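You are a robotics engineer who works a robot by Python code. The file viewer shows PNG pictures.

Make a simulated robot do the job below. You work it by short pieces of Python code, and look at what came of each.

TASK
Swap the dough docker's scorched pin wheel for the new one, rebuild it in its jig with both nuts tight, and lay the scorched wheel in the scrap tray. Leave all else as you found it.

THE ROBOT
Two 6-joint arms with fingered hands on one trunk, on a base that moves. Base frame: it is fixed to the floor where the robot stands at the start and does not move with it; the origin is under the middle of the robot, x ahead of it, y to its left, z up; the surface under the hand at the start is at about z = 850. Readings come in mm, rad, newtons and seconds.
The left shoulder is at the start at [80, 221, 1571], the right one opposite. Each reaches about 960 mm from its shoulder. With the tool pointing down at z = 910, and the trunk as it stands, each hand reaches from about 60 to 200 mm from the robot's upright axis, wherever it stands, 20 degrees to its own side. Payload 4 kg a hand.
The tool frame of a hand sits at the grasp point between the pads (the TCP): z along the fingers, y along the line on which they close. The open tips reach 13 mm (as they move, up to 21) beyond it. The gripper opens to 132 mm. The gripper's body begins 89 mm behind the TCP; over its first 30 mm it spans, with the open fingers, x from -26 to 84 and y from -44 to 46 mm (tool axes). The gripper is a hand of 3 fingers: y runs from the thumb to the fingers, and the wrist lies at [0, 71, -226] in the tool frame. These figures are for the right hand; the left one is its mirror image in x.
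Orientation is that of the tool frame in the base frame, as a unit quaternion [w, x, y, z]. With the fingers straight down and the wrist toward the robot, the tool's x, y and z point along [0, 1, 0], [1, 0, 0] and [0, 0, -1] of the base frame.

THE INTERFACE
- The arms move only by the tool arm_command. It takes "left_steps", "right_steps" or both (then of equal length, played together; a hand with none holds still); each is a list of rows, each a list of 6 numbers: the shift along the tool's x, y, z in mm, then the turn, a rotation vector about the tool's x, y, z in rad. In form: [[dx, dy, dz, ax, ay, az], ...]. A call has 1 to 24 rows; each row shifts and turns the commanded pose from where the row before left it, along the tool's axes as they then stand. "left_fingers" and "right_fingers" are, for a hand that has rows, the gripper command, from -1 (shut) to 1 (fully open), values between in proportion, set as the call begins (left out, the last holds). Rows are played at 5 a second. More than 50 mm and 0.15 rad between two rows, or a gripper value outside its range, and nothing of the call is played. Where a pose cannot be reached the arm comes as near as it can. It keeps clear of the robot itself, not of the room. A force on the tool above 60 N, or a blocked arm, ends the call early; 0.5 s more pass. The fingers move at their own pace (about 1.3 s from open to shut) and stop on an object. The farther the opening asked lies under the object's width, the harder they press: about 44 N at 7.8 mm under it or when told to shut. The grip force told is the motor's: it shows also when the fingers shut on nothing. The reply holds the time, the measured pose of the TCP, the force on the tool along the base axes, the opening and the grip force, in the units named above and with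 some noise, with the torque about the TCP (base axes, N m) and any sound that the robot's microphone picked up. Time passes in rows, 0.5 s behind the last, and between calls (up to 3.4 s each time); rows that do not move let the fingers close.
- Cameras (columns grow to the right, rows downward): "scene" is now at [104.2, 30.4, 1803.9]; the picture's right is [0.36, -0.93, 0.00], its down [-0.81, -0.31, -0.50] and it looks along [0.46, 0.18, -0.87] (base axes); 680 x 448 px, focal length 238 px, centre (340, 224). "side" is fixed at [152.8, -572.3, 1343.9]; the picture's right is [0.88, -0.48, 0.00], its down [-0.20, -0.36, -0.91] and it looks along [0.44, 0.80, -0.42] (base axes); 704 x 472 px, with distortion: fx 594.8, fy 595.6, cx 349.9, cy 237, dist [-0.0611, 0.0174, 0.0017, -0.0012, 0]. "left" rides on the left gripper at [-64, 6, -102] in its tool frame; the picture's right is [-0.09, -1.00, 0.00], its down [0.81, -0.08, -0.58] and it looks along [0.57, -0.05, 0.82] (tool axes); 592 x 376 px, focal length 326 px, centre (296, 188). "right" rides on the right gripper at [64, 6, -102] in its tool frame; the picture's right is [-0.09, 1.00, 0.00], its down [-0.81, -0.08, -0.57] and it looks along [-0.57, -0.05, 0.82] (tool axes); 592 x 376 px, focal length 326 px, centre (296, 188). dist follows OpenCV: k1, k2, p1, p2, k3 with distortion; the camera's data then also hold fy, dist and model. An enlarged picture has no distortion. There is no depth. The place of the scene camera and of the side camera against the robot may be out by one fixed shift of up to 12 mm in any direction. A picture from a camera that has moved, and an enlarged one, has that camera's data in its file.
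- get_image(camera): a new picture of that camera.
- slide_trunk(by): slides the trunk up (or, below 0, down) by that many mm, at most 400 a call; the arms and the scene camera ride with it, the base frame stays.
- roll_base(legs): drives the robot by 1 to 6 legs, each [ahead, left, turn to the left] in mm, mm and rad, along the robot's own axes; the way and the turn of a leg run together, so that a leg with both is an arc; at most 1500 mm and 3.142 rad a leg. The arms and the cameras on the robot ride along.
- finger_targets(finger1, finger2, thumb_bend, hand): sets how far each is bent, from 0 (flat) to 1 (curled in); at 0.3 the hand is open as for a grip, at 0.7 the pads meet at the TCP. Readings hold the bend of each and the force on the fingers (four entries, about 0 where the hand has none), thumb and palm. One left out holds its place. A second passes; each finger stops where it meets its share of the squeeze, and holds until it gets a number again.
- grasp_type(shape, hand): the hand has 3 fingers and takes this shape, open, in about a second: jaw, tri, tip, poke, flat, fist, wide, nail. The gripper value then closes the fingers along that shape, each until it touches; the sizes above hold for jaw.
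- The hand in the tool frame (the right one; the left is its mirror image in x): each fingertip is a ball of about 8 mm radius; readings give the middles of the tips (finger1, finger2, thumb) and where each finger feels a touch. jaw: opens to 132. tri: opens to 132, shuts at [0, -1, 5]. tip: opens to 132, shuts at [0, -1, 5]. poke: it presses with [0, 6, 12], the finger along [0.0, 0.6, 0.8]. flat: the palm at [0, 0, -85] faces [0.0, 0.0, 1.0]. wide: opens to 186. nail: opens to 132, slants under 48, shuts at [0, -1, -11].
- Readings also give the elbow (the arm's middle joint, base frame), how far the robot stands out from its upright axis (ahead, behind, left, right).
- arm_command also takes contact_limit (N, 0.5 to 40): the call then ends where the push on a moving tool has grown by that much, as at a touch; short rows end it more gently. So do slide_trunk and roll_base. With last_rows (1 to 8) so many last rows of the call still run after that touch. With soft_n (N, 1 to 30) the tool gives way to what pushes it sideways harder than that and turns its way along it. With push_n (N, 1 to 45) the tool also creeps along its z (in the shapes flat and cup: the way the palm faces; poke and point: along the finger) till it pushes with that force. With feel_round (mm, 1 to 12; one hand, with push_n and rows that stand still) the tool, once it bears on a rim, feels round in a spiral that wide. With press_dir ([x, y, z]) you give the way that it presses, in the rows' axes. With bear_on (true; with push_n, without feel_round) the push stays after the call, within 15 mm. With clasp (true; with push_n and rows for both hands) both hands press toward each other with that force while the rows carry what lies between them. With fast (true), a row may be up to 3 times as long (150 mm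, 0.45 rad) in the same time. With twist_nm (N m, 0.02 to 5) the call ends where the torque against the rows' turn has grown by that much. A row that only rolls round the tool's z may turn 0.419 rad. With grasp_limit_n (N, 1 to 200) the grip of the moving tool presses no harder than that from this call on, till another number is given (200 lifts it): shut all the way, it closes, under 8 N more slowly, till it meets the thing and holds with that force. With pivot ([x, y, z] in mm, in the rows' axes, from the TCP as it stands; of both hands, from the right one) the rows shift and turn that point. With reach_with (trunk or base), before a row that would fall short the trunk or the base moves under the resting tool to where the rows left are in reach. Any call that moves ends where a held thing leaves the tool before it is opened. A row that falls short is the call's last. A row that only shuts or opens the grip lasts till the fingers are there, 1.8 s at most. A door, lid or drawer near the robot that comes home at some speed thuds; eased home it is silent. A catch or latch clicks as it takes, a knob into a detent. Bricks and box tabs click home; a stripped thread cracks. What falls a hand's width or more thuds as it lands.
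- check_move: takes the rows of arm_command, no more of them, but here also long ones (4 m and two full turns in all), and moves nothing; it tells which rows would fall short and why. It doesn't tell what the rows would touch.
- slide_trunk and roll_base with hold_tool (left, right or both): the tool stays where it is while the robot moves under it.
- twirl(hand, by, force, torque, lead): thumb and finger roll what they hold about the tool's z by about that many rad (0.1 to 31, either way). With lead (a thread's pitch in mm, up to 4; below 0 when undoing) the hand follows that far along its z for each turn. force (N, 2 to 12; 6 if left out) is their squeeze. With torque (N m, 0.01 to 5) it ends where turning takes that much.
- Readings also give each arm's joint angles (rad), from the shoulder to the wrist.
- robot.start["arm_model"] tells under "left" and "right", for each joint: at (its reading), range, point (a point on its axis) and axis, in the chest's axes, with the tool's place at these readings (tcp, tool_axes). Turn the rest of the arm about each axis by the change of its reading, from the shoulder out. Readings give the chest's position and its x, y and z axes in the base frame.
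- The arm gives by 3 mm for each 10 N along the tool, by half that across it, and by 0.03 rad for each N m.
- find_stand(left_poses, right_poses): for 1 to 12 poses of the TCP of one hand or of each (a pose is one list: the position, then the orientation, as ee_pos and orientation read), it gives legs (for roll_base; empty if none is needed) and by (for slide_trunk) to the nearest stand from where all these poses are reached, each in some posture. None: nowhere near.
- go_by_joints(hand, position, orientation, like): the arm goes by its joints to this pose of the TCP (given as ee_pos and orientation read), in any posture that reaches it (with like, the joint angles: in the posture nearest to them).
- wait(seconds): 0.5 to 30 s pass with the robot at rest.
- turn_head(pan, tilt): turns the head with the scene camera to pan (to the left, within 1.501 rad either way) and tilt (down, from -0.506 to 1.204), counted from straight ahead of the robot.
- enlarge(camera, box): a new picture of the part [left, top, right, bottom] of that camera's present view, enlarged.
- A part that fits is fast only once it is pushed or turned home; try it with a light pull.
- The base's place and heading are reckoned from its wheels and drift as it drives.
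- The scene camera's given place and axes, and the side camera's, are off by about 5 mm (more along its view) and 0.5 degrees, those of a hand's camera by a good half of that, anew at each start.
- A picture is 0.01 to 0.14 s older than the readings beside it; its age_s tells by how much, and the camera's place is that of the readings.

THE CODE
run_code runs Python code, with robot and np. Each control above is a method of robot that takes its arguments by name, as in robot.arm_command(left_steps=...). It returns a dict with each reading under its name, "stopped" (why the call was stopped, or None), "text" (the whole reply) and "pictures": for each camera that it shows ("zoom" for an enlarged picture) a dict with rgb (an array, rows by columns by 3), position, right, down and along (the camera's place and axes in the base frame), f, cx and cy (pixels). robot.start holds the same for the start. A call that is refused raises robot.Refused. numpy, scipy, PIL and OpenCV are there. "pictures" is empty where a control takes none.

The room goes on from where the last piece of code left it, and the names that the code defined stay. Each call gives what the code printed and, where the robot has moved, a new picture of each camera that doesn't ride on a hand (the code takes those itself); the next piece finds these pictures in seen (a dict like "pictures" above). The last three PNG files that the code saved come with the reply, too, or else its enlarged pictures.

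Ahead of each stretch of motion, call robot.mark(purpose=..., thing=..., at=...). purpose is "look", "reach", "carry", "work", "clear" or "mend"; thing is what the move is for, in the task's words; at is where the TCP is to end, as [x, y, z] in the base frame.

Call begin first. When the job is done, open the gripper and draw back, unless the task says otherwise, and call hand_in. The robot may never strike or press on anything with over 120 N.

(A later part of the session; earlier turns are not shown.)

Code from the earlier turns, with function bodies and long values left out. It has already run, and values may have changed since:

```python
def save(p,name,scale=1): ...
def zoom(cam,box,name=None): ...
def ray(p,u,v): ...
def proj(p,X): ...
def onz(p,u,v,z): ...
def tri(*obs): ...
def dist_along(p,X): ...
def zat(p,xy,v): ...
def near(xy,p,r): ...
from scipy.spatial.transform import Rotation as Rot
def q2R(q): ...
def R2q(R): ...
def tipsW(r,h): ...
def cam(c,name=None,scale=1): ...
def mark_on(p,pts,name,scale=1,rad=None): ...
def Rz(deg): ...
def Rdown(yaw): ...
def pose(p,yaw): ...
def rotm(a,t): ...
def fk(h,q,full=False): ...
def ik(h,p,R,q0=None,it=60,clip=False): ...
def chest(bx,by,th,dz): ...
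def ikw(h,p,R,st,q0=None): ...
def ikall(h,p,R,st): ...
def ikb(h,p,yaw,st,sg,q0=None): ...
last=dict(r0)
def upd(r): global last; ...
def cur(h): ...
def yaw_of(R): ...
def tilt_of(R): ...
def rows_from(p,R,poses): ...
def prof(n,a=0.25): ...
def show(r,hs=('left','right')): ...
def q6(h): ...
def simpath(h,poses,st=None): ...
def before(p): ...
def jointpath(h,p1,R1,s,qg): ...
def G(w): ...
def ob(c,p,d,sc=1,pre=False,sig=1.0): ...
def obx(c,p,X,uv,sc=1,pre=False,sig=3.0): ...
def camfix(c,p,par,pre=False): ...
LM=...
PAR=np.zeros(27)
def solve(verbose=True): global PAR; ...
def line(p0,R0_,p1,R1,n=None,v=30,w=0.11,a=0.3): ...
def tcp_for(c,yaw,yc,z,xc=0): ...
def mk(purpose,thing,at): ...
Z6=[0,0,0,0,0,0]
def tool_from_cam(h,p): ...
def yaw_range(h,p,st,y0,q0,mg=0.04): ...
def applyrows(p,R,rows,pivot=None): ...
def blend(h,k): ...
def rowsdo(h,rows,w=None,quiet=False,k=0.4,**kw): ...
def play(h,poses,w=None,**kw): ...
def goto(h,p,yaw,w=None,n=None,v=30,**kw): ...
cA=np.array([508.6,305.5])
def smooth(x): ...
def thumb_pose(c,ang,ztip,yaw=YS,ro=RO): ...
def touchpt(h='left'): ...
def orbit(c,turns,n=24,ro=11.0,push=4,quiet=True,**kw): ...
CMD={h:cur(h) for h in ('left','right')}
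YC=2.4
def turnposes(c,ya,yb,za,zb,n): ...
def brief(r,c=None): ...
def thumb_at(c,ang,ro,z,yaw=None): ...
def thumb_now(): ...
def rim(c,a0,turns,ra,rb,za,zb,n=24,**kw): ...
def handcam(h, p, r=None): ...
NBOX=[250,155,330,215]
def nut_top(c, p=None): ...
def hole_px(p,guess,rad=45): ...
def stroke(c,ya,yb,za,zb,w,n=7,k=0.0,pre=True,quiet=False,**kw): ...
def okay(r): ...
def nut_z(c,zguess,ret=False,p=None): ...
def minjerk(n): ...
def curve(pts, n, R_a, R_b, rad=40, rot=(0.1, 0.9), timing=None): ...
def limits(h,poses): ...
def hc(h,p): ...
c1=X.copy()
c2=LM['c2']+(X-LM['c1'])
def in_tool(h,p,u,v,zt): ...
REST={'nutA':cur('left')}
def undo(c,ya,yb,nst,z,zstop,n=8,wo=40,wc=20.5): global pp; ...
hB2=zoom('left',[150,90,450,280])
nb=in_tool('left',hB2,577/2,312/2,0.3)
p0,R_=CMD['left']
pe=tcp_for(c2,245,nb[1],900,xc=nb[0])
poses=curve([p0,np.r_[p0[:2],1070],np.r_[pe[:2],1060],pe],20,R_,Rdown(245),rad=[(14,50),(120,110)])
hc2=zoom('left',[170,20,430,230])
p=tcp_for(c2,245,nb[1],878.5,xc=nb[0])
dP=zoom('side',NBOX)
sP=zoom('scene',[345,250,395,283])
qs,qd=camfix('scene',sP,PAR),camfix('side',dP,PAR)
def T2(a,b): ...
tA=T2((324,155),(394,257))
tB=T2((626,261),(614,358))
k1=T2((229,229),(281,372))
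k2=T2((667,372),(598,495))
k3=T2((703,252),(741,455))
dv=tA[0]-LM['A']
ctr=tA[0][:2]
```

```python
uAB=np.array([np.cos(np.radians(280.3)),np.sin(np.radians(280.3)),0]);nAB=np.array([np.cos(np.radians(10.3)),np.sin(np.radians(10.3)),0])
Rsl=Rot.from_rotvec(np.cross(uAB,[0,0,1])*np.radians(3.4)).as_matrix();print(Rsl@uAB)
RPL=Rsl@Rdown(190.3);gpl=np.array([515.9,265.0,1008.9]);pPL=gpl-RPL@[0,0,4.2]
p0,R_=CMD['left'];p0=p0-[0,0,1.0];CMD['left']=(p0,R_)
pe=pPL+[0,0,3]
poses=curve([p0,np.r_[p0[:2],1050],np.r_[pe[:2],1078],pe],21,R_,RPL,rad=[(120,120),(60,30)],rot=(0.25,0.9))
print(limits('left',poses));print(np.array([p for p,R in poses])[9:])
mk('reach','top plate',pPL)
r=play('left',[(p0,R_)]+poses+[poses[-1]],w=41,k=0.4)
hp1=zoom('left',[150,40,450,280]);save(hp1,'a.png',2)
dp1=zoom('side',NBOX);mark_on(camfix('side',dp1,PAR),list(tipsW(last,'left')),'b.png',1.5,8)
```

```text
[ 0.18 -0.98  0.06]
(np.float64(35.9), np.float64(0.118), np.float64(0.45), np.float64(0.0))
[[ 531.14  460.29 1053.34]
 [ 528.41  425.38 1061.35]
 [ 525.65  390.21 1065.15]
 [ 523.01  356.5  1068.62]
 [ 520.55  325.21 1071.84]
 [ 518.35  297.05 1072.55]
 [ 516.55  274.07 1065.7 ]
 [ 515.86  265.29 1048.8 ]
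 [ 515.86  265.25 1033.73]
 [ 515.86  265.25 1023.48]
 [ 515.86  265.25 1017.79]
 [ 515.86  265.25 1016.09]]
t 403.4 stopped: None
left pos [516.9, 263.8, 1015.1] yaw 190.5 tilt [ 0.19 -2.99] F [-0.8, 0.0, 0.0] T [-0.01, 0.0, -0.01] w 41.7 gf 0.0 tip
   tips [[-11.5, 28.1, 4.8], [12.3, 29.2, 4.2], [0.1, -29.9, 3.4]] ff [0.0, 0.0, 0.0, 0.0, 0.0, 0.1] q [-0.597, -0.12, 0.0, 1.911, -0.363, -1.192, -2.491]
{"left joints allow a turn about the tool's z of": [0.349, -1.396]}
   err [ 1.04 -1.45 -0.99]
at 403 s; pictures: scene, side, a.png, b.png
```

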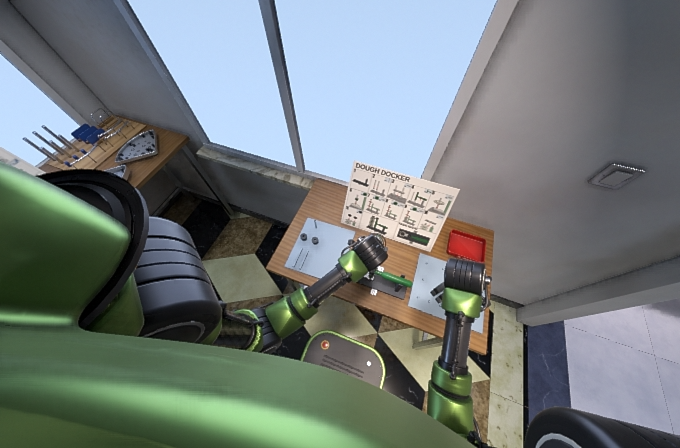

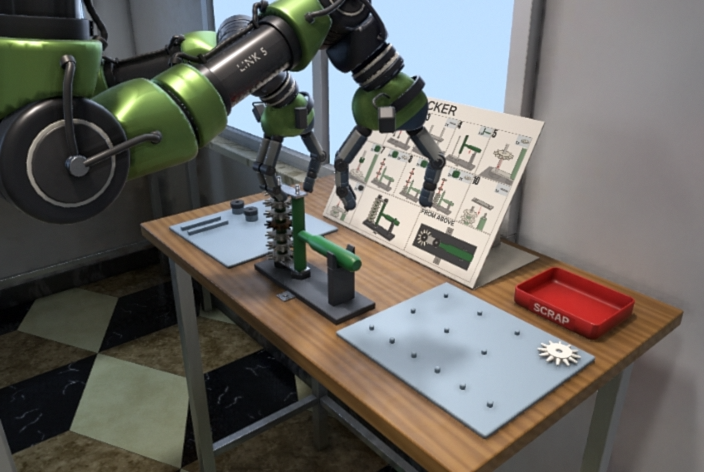

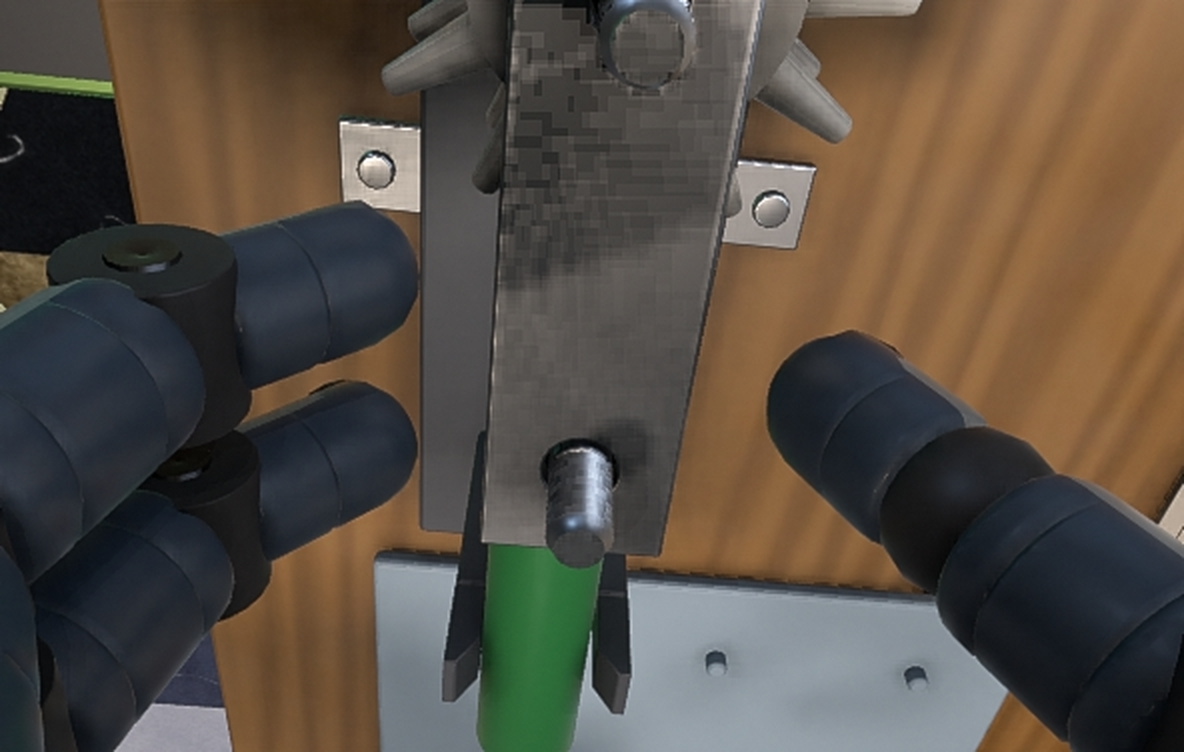

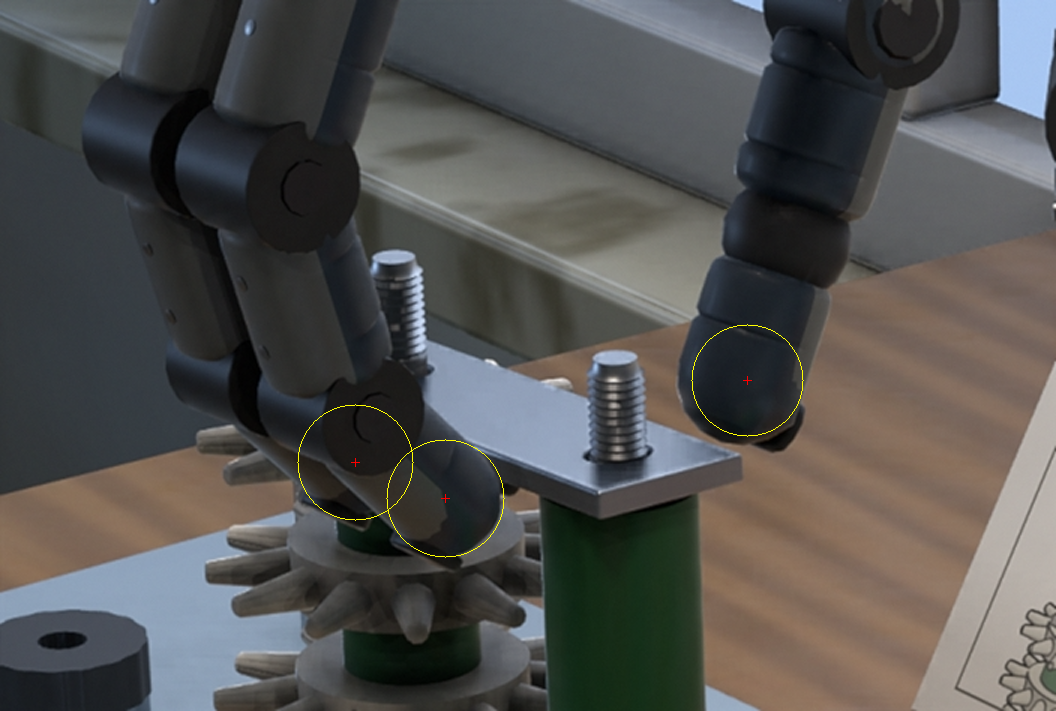

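```python
print('hole B in tool',in_tool('left',hp1,580/2,468/2,4.0))
mk('reach','top plate',pPL)
p0,R_=CMD['left']
r=play('left',[(p0+[-0.3,0.3,-1.8],R_)],k=0.2,quiet=True)
r=rowsdo('left',[Z6]*3,w=0,grasp_limit_n=14,k=0.2)
hp2=zoom('left',[150,40,450,280]);save(hp2,'a.png',2)
dp2=zoom('side',NBOX);save(dp2,'b.png',1.5)
```

```text
hole B in tool [11.64  0.4   4.  ]
t 405.7 stopped: None
left pos [514.7, 263.9, 1013.0] yaw 190.5 tilt [ 0.19 -2.99] F [0.3, -0.1, -0.1] T [-0.01, -0.04, -0.01] w 21.9 gf 13.6 tip
   tips [[-12.7, 17.5, 5.1], [11.9, 17.8, 4.9], [0.3, -18.0, 3.4]] ff [5.2, 6.9, 0.0, 0.0, 12.2, 0.0] q [-0.597, -0.122, 0.0, 1.908, -0.363, -1.185, -2.489]
{'left_mean force': [0.09, 0.03, 0.21], 'left_touch': [[-10.9, 13.2, 5.3], [11.4, 12.3, 5.2], [-0.4, -12.2, 2.9]], 'right_mean force': [-0.04, 0.02, -0.16], "left joints allow a turn about the tool's z of": [0.349, -1.396]}
   err [-1.   -0.83 -0.82]
at 406 s; pictures: scene, side, a.png, b.png
```

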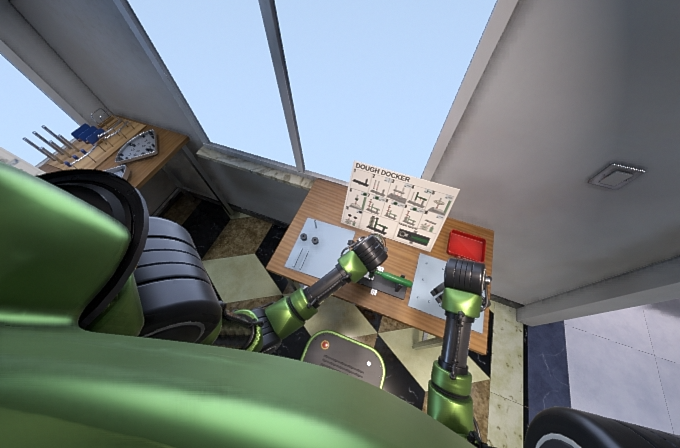

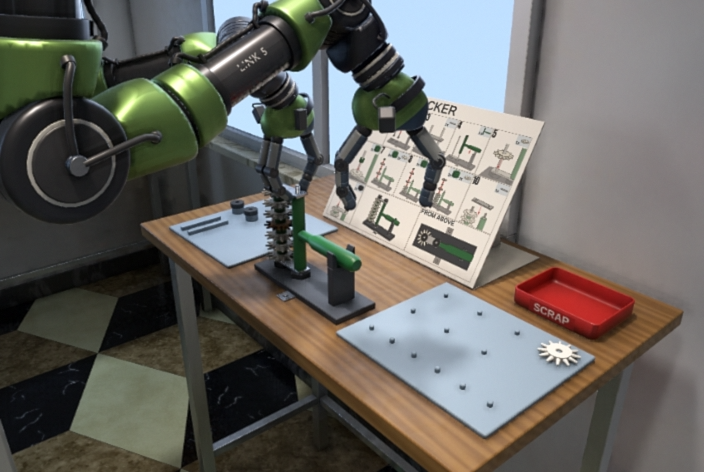

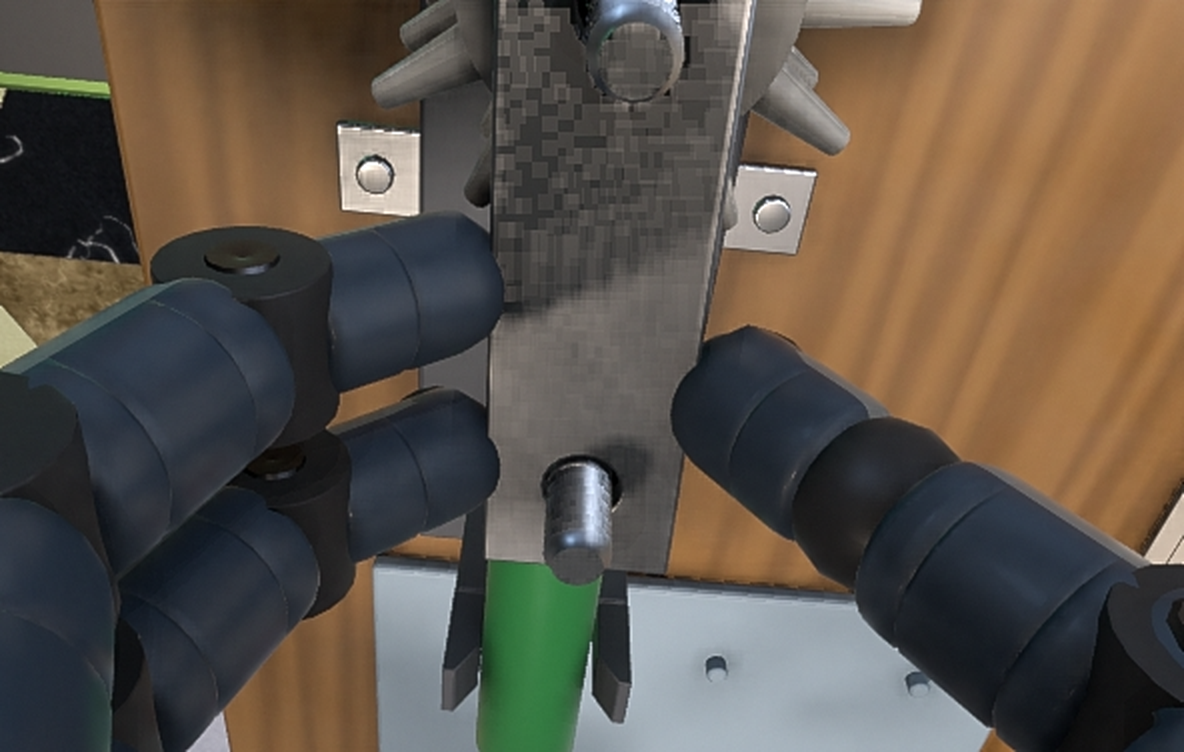

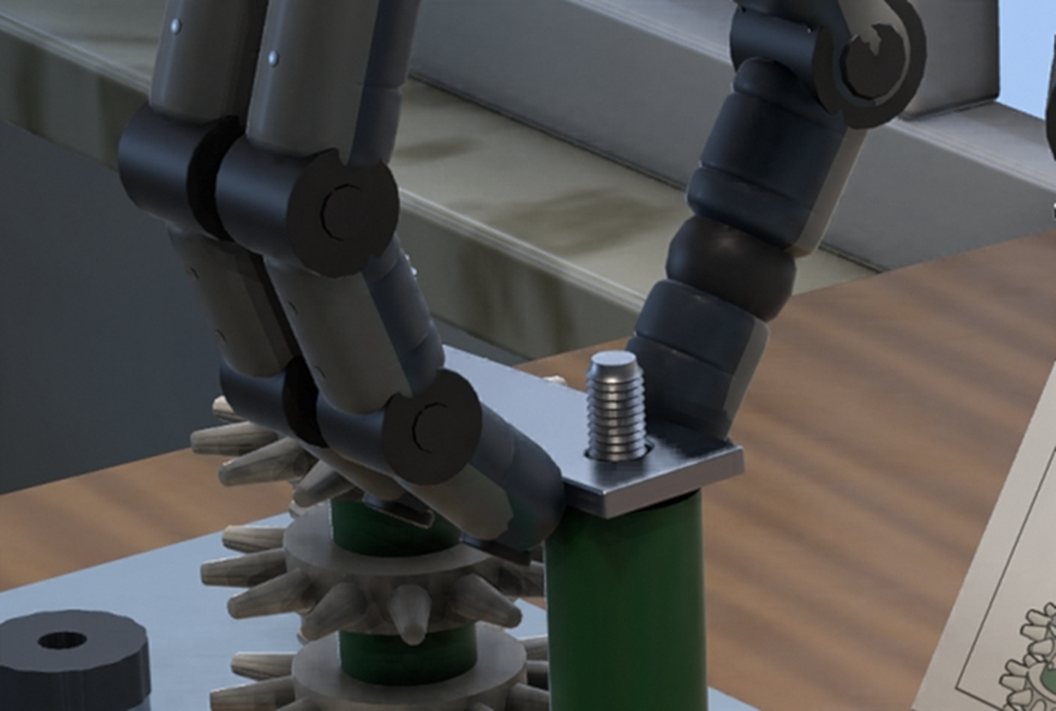

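```python
REST['plate']=(CMD['left'][0].copy(),CMD['left'][1].copy());REST['plate_read']=cur('left');rPL=dict(last)
p0,R_=CMD['left']
mk('carry','top plate',p0+[0,0,32])
r=play('left',line(p0,R_,p0+[0,0,32],Rdown(190.4),n=8,a=0.4),k=0.2,contact_limit=5)
hp3=zoom('left',[150,10,450,280]);save(hp3,'a.png',2)
dp3=zoom('side',[245,145,335,220]);save(dp3,'b.png',1.5)
```

```text
t 407.9 stopped: None
left pos [516.6, 264.3, 1045.4] yaw 190.6 tilt [ 0.18 -0.15] F [0.0, 0.2, -1.4] T [0.01, -0.03, 0.02] w 21.7 gf 14.1 tip
   tips [[-12.7, 17.5, 5.1], [12.9, 16.3, 4.7], [0.3, -18.0, 3.4]] ff [5.8, 6.8, 0.1, 0.0, 12.3, 0.1] q [-0.627, -0.099, 0.0, 1.974, -0.405, -1.297, -2.515]
{'left_touch': [[-12.2, 12.2, 4.9], [11.0, 11.8, 4.8], [0.2, -12.2, 2.9]], "left joints allow a turn about the tool's z of": [0.349, -1.222]}
   err [ 1.1  -0.27 -0.25]
at 408 s; pictures: scene, side, a.png, b.png
```

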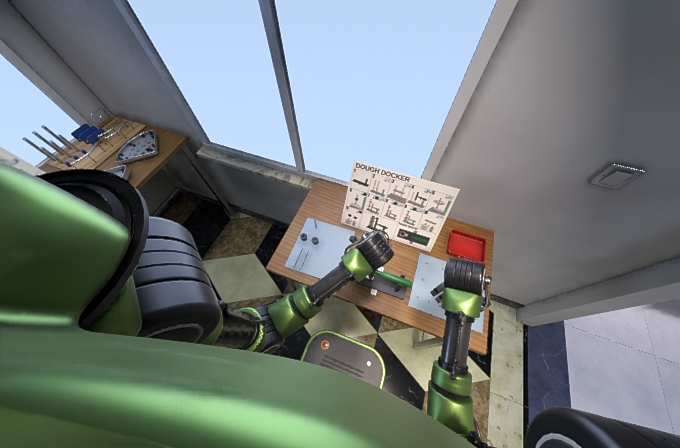

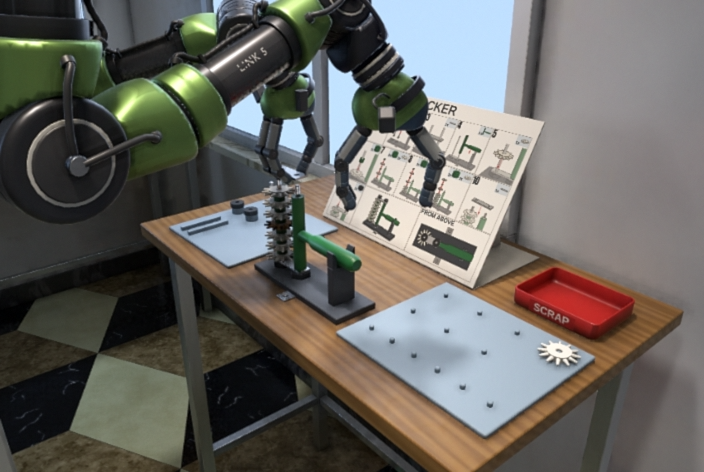

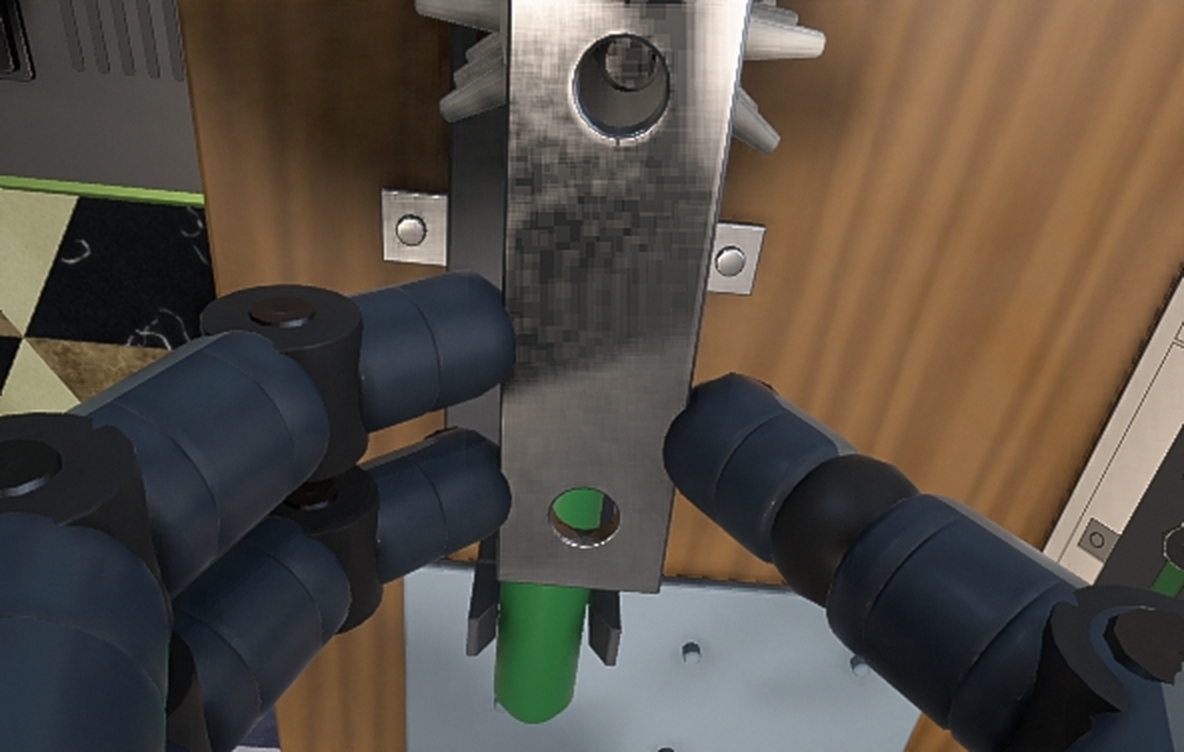

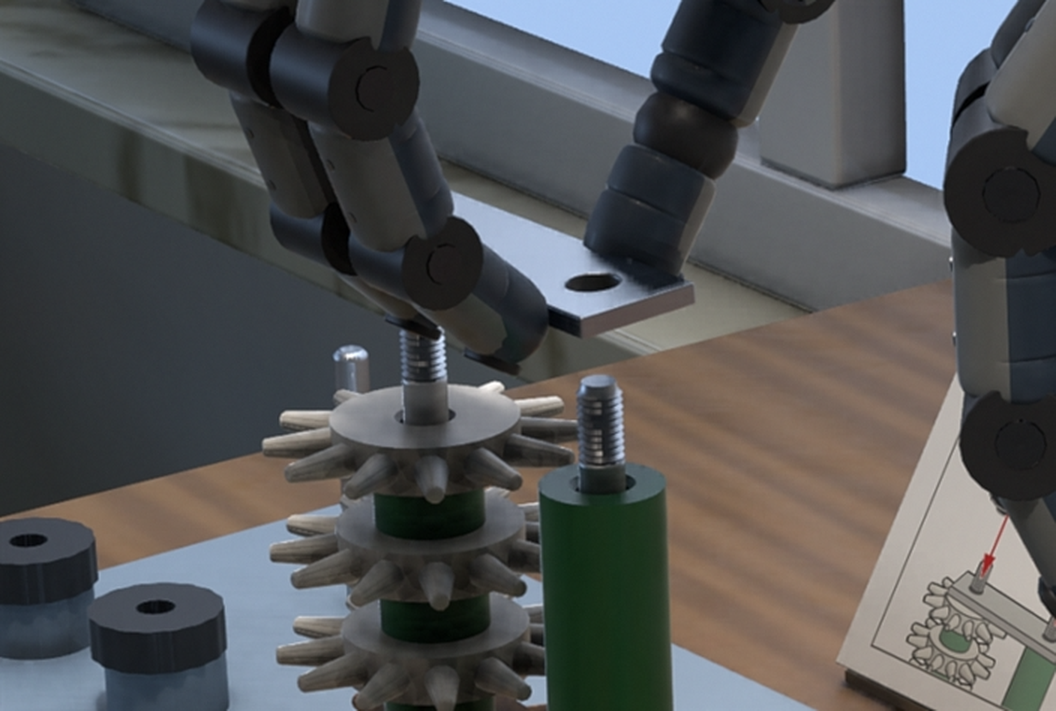

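```python
REST['plate_up']=(CMD['left'][0].copy(),CMD['left'][1].copy())
p0,R_=CMD['left'];pe=np.array([478,487,985.])
poses=curve([p0,p0+[-6,40,14],np.array([485,440,1050.]),pe],14,R_,Rdown(232),rad=40,rot=(0.1,1.0))
print(limits('left',poses))
mk('carry','top plate',pe-[0,0,58])
r=play('left',poses,k=0.2)
if r['stopped'] is None:
    r=upd(robot.slide_trunk(by=-58));show(r)
    CMD['left']=(CMD['left'][0]-[0,0,58],CMD['left'][1]);blend('left',0.4);CMD['right']=cur('right')
hp4=zoom('left',[150,10,450,280]);save(hp4,'a.png',2)
sW=zoom('scene',[345,250,395,283]);save(sW,'b.png',1.5)
```

```text
(np.float64(30.5), np.float64(0.096), np.float64(0.41), np.float64(0.0))
t 411.0 stopped: None
left pos [478.7, 485.6, 985.3] yaw 231.7 tilt [ 0.11 -0.04] F [0.6, 1.0, -0.6] T [-0.01, -0.01, 0.0] w 21.2 gf 14.1 tip
   tips [[-12.7, 17.5, 5.1], [12.9, 16.3, 4.7], [0.3, -18.0, 3.4]] ff [5.9, 6.5, 0.0, 0.0, 12.3, 0.0] q [-0.07, -0.227, 0.0, 1.92, -0.513, -1.208, -2.283]
{'left_touch': [[-12.0, 11.8, 5.6], [11.0, 11.4, 5.0], [0.6, -13.1, 3.7]], "left joints allow a turn about the tool's z of": [0.524, -1.222]}
   err [ 0.7 -1.4  0.3]
t 412.2 stopped: None
left pos [477.7, 485.6, 926.9] yaw 231.7 tilt [0.04 0.11] F [-0.6, 0.3, -0.8] T [0.02, 0.02, 0.01] w 21.2 gf 14.3 tip
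   tips [[-12.7, 17.5, 5.1], [12.9, 16.3, 4.7], [0.3, -18.0, 3.4]] ff [5.8, 6.7, 0.0, 0.0, 12.5, 0.1] q [-0.072, -0.229, 0.0, 1.923, -0.515, -1.211, -2.283]
right pos [536.9, 13.2, 1021.4] yaw 149.8 tilt [0. 0.] F [0.4, 0.9, -0.3] T [0.0, -0.02, -0.02] w 80.5 gf 0.1 jaw
   tips [[12.0, 46.9, 6.5], [-11.9, 47.5, 6.2], [0.2, -49.1, 3.1]] ff [0.0, 0.0, 0.0, 0.0, 0.0, 0.1] q [-0.141, -0.258, 0.0, 2.225, -0.503, -1.47, -2.374]
{'left_touch': [[-11.9, 13.0, 5.9], [10.5, 11.1, 5.2], [0.4, -12.4, 3.8]]}
at 412 s; pictures: scene, side, a.png, b.png
```

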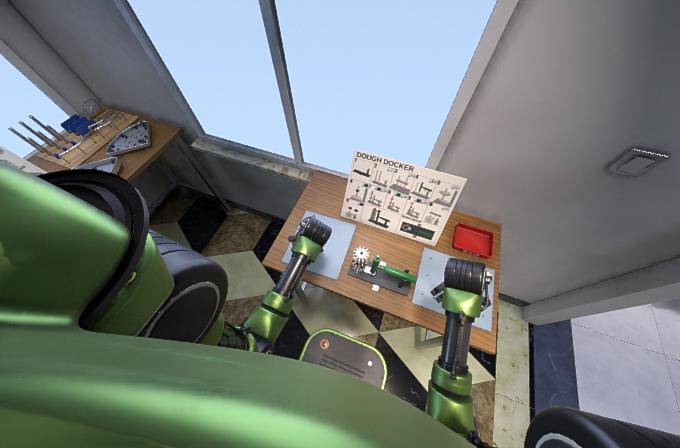

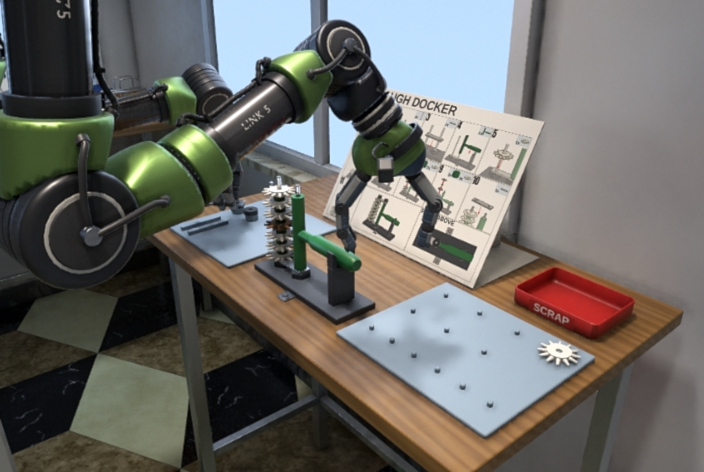

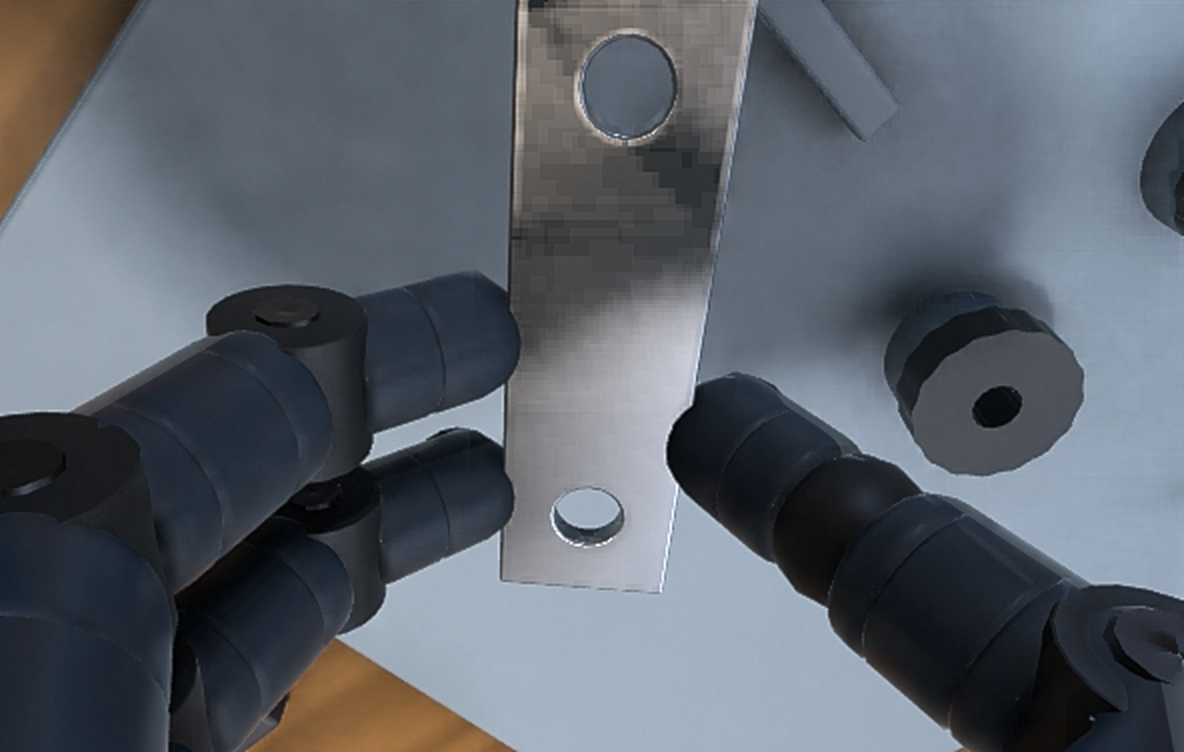

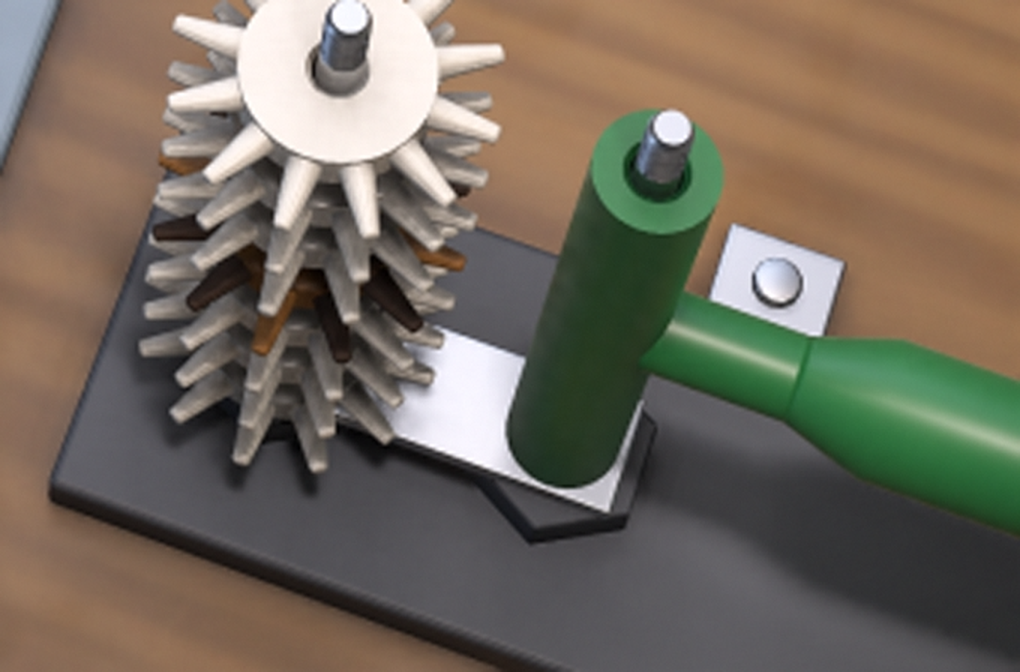

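```python
def pin_phase(q,pts,z,sc):
    P=np.array([onz(q,u/sc,v/sc,z)[:2] for u,v in pts])
    A_=np.c_[2*P,np.ones(len(P))];s=np.linalg.lstsq(A_,(P**2).sum(1),rcond=None)[0];c=s[:2]
    a=np.arctan2(*(P-c).T[::-1]);ph=np.degrees(np.angle(np.exp(12j*a).sum()))/12%30
    return c,np.linalg.norm(P-c,axis=1).mean(),ph
print(pin_phase(camfix('scene',sW,PAR),[(209,178),(283,226),(370,233),(452,201),(497,133),(500,53),(172,101),(177,22)],1000.5,1.5))
dW=zoom('side',[250,165,330,225])
qd=camfix('side',dW,PAR);mark_on(qd,[np.r_[cA,1025.7],np.r_[cA,1004.5],np.r_[cA,984.5]],'b.png',1.5)
YW=174.5;WY=-1.9
p0,R_=CMD['right'];pe=tcp_for(cA,YW,WY,1012)
poses=curve([p0,np.r_[p0[:2]+[-4,90],1066],np.r_[pe[:2],1072],pe],19,R_,Rdown(YW),rad=[(70,80),(60,35)],rot=(0.05,0.8))
print(limits('right',poses));print(np.array([p for p,R in poses])[6:])
print(robot.check_move(right_steps=rows_from(*CMD['right'],poses))['text'])
```

```text
(array([507.65, 304.53]), np.float64(28.532758927054616), np.float64(10.183788791072354))
(np.float64(30.6), np.float64(0.051), np.float64(0.31), np.float64(0.0))
[[ 531.31  104.25 1058.07]
 [ 528.58  132.08 1063.67]
 [ 525.23  161.74 1067.2 ]
 [ 521.41  192.06 1068.63]
 [ 517.55  221.86 1069.52]
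 [ 513.89  250.14 1070.29]
 [ 510.57  275.8  1068.11]
 [ 507.94  296.17 1059.05]
 [ 506.78  305.15 1043.12]
 [ 506.71  305.68 1028.83]
 [ 506.71  305.68 1019.04]
 [ 506.71  305.68 1013.62]
 [ 506.71  305.68 1012.  ]]
every row is in reach
right fingertips at the last pose, as now bent (base frame): [[459.0, 298.0, 1005.0], [461.0, 322.0, 1005.0], [555.0, 301.0, 1007.0]]
at 412 s; pictures: scene, side, b.png
```

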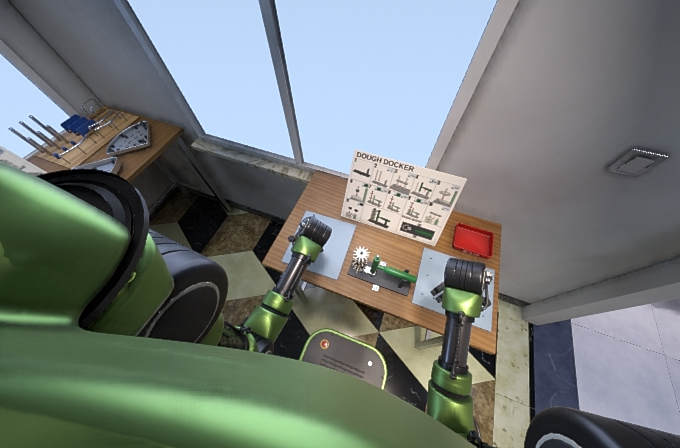

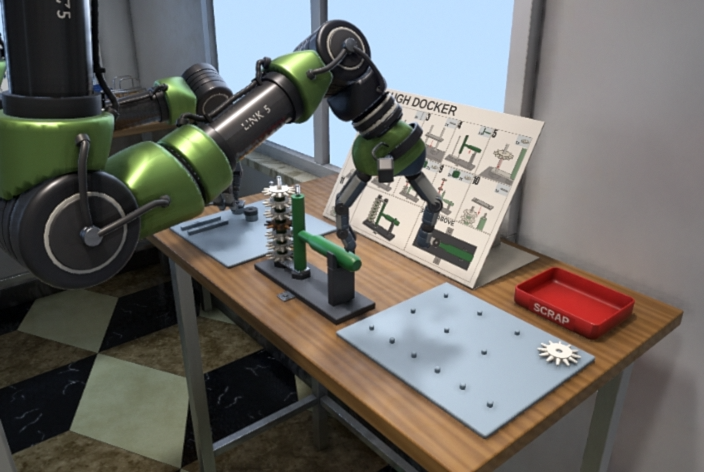

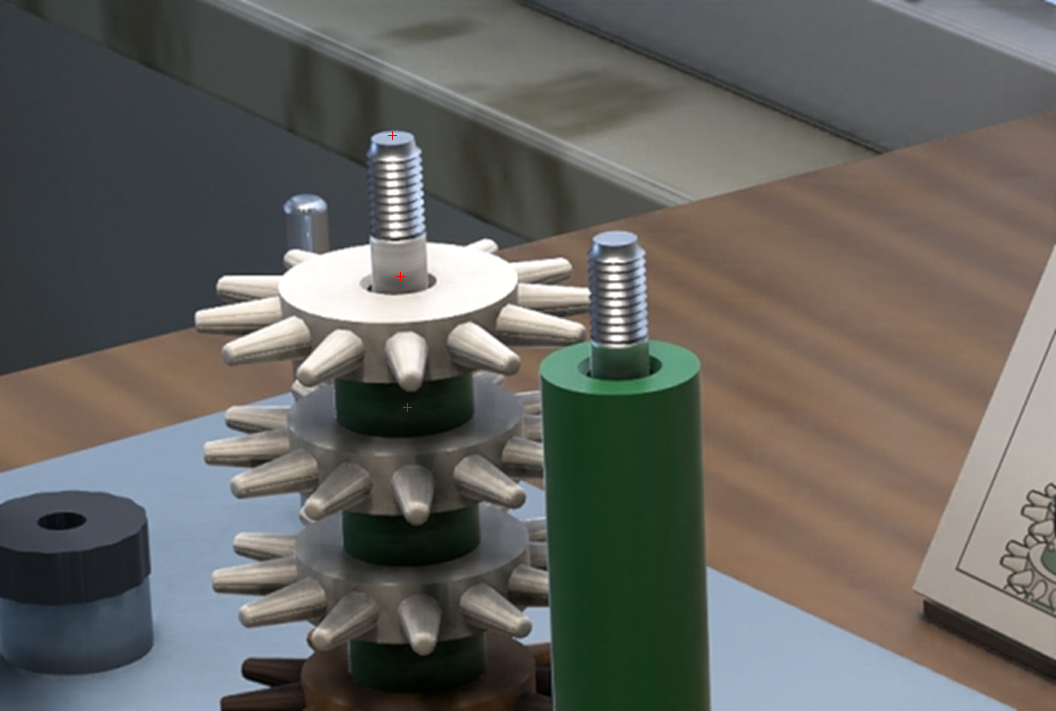

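```python
mk('reach','top pin wheel',tcp_for(cA,YW,WY,1004.3))
r=play('right',poses+[poses[-1]],w=68,k=0.4)
RB=[150,60,450,290]
hw=zoom('right',RB);mark_on(hc('right',hw),list(tipsW(last,'right'))+[np.r_[cA,1025.3],np.r_[cA,1003.5]],'a.png',2,8)
dw=zoom('side',[240,160,330,228]);mark_on(camfix('side',dw,PAR),list(tipsW(last,'right')),'b.png',1.5,8)
```

```text
t 417.1 stopped: None
right pos [506.8, 306.3, 1012.6] yaw 174.6 tilt [-0.16  0.01] F [-0.1, 0.6, 0.4] T [0.02, 0.03, 0.01] w 67.2 gf 0.0 jaw
   tips [[12.1, 42.0, 6.2], [-11.5, 42.4, 6.3], [0.6, -42.5, 4.2]] ff [0.1, 0.0, 0.0, 0.1, 0.0, 0.0] q [-0.829, 0.106, 0.0, 1.82, -0.609, -1.567, -2.149]
{'left_touch': [[-11.9, 11.9, 4.6], [11.4, 10.6, 5.5], [0.1, -12.7, 4.4]], "right joints allow a turn about the tool's z of": [0.698, -0.698]}
   err [0.09 0.62 0.6 ]
at 417 s; pictures: scene, side, a.png, b.png
```

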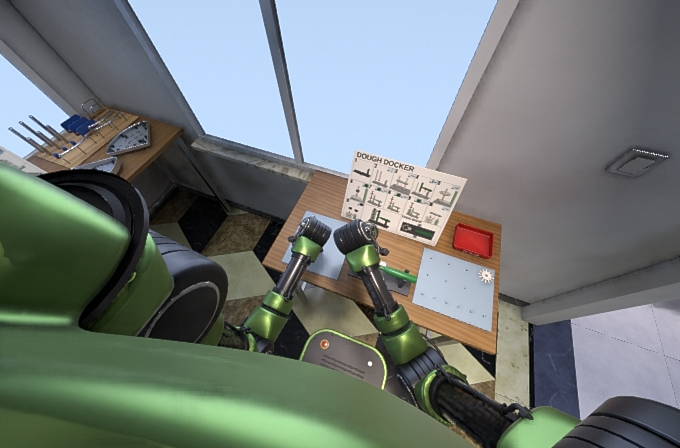

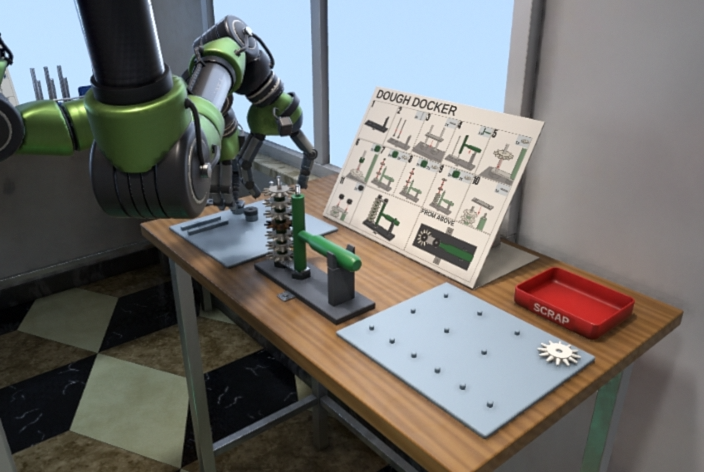

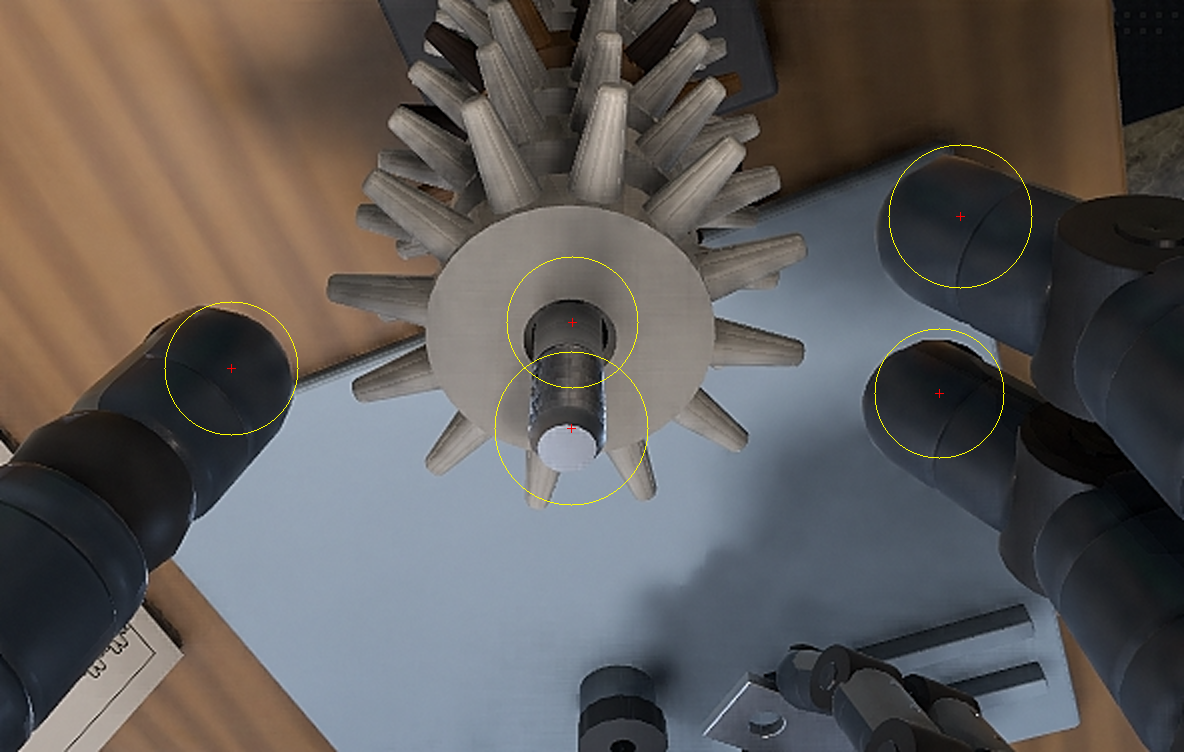

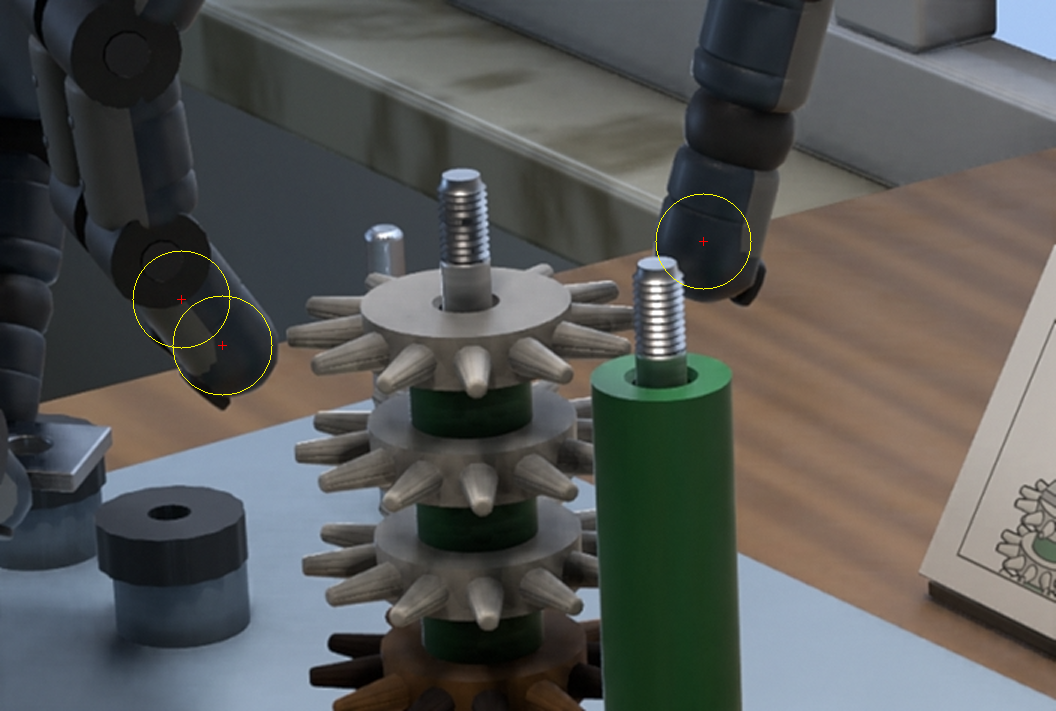

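```python
p0,R_=CMD['right']
p=p0+[-0.3,1.2,-7.2]
r=play('right',line(p0,R_,p,Rdown(175),n=3),k=0.2,w=62)
r=rowsdo('right',[Z6]*3,w=0,grasp_limit_n=8,k=0.2)
hw2=zoom('right',RB);mark_on(hc('right',hw2),list(tipsW(last,'right'))+[np.r_[cA,1025.3],np.r_[cA,1003.5]],'a.png',2,8)
dw2=zoom('side',[240,160,330,228]);mark_on(camfix('side',dw2,PAR),list(tipsW(last,'right')),'b.png',1.5,8)
```

```text
t 418.1 stopped: None
right pos [506.8, 307.4, 1004.0] yaw 174.9 tilt [0.1 0.4] F [-0.6, -0.5, 0.3] T [0.01, -0.01, -0.01] w 61.3 gf 0.0 jaw
   tips [[11.6, 38.6, 4.7], [-12.0, 38.4, 4.8], [-0.4, -40.3, 3.8]] ff [0.0, 0.1, 0.0, 0.0, 0.0, 0.0] q [-0.833, 0.098, 0.0, 1.808, -0.611, -1.543, -2.138]
{'left_touch': [[-11.9, 11.9, 3.6], [11.1, 11.0, 4.8], [0.0, -13.5, 5.0]], "right joints allow a turn about the tool's z of": [0.698, -0.698]}
   err [ 0.35  0.27 -1.04]
t 419.7 stopped: None
right pos [506.8, 307.4, 1004.0] yaw 175.1 tilt [0.1 0.4] F [0.6, -0.1, 0.2] T [-0.02, 0.02, 0.0] w 45.9 gf 8.1 jaw
   tips [[12.2, 32.7, 5.2], [-11.9, 24.6, 4.8], [-0.6, -31.5, 3.4]] ff [3.5, 3.0, 0.0, 0.0, 7.0, 0.0] q [-0.833, 0.098, 0.0, 1.808, -0.611, -1.543, -2.138]
{'left_mean force': [0.17, -0.09, -0.36], 'left_touch': [[-12.2, 12.2, 4.3], [11.8, 10.2, 4.7], [0.2, -12.3, 4.6]], 'right_mean force': [0.2, 0.14, -0.02], 'right_touch': [[9.7, 27.2, 5.2], [-12.5, 21.8, 5.0], [0.4, -28.2, 3.7]], "right joints allow a turn about the tool's z of": [0.698, -0.698]}
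   err [ 0.28  0.22 -0.83]
at 420 s; pictures: scene, side, a.png, b.png
```

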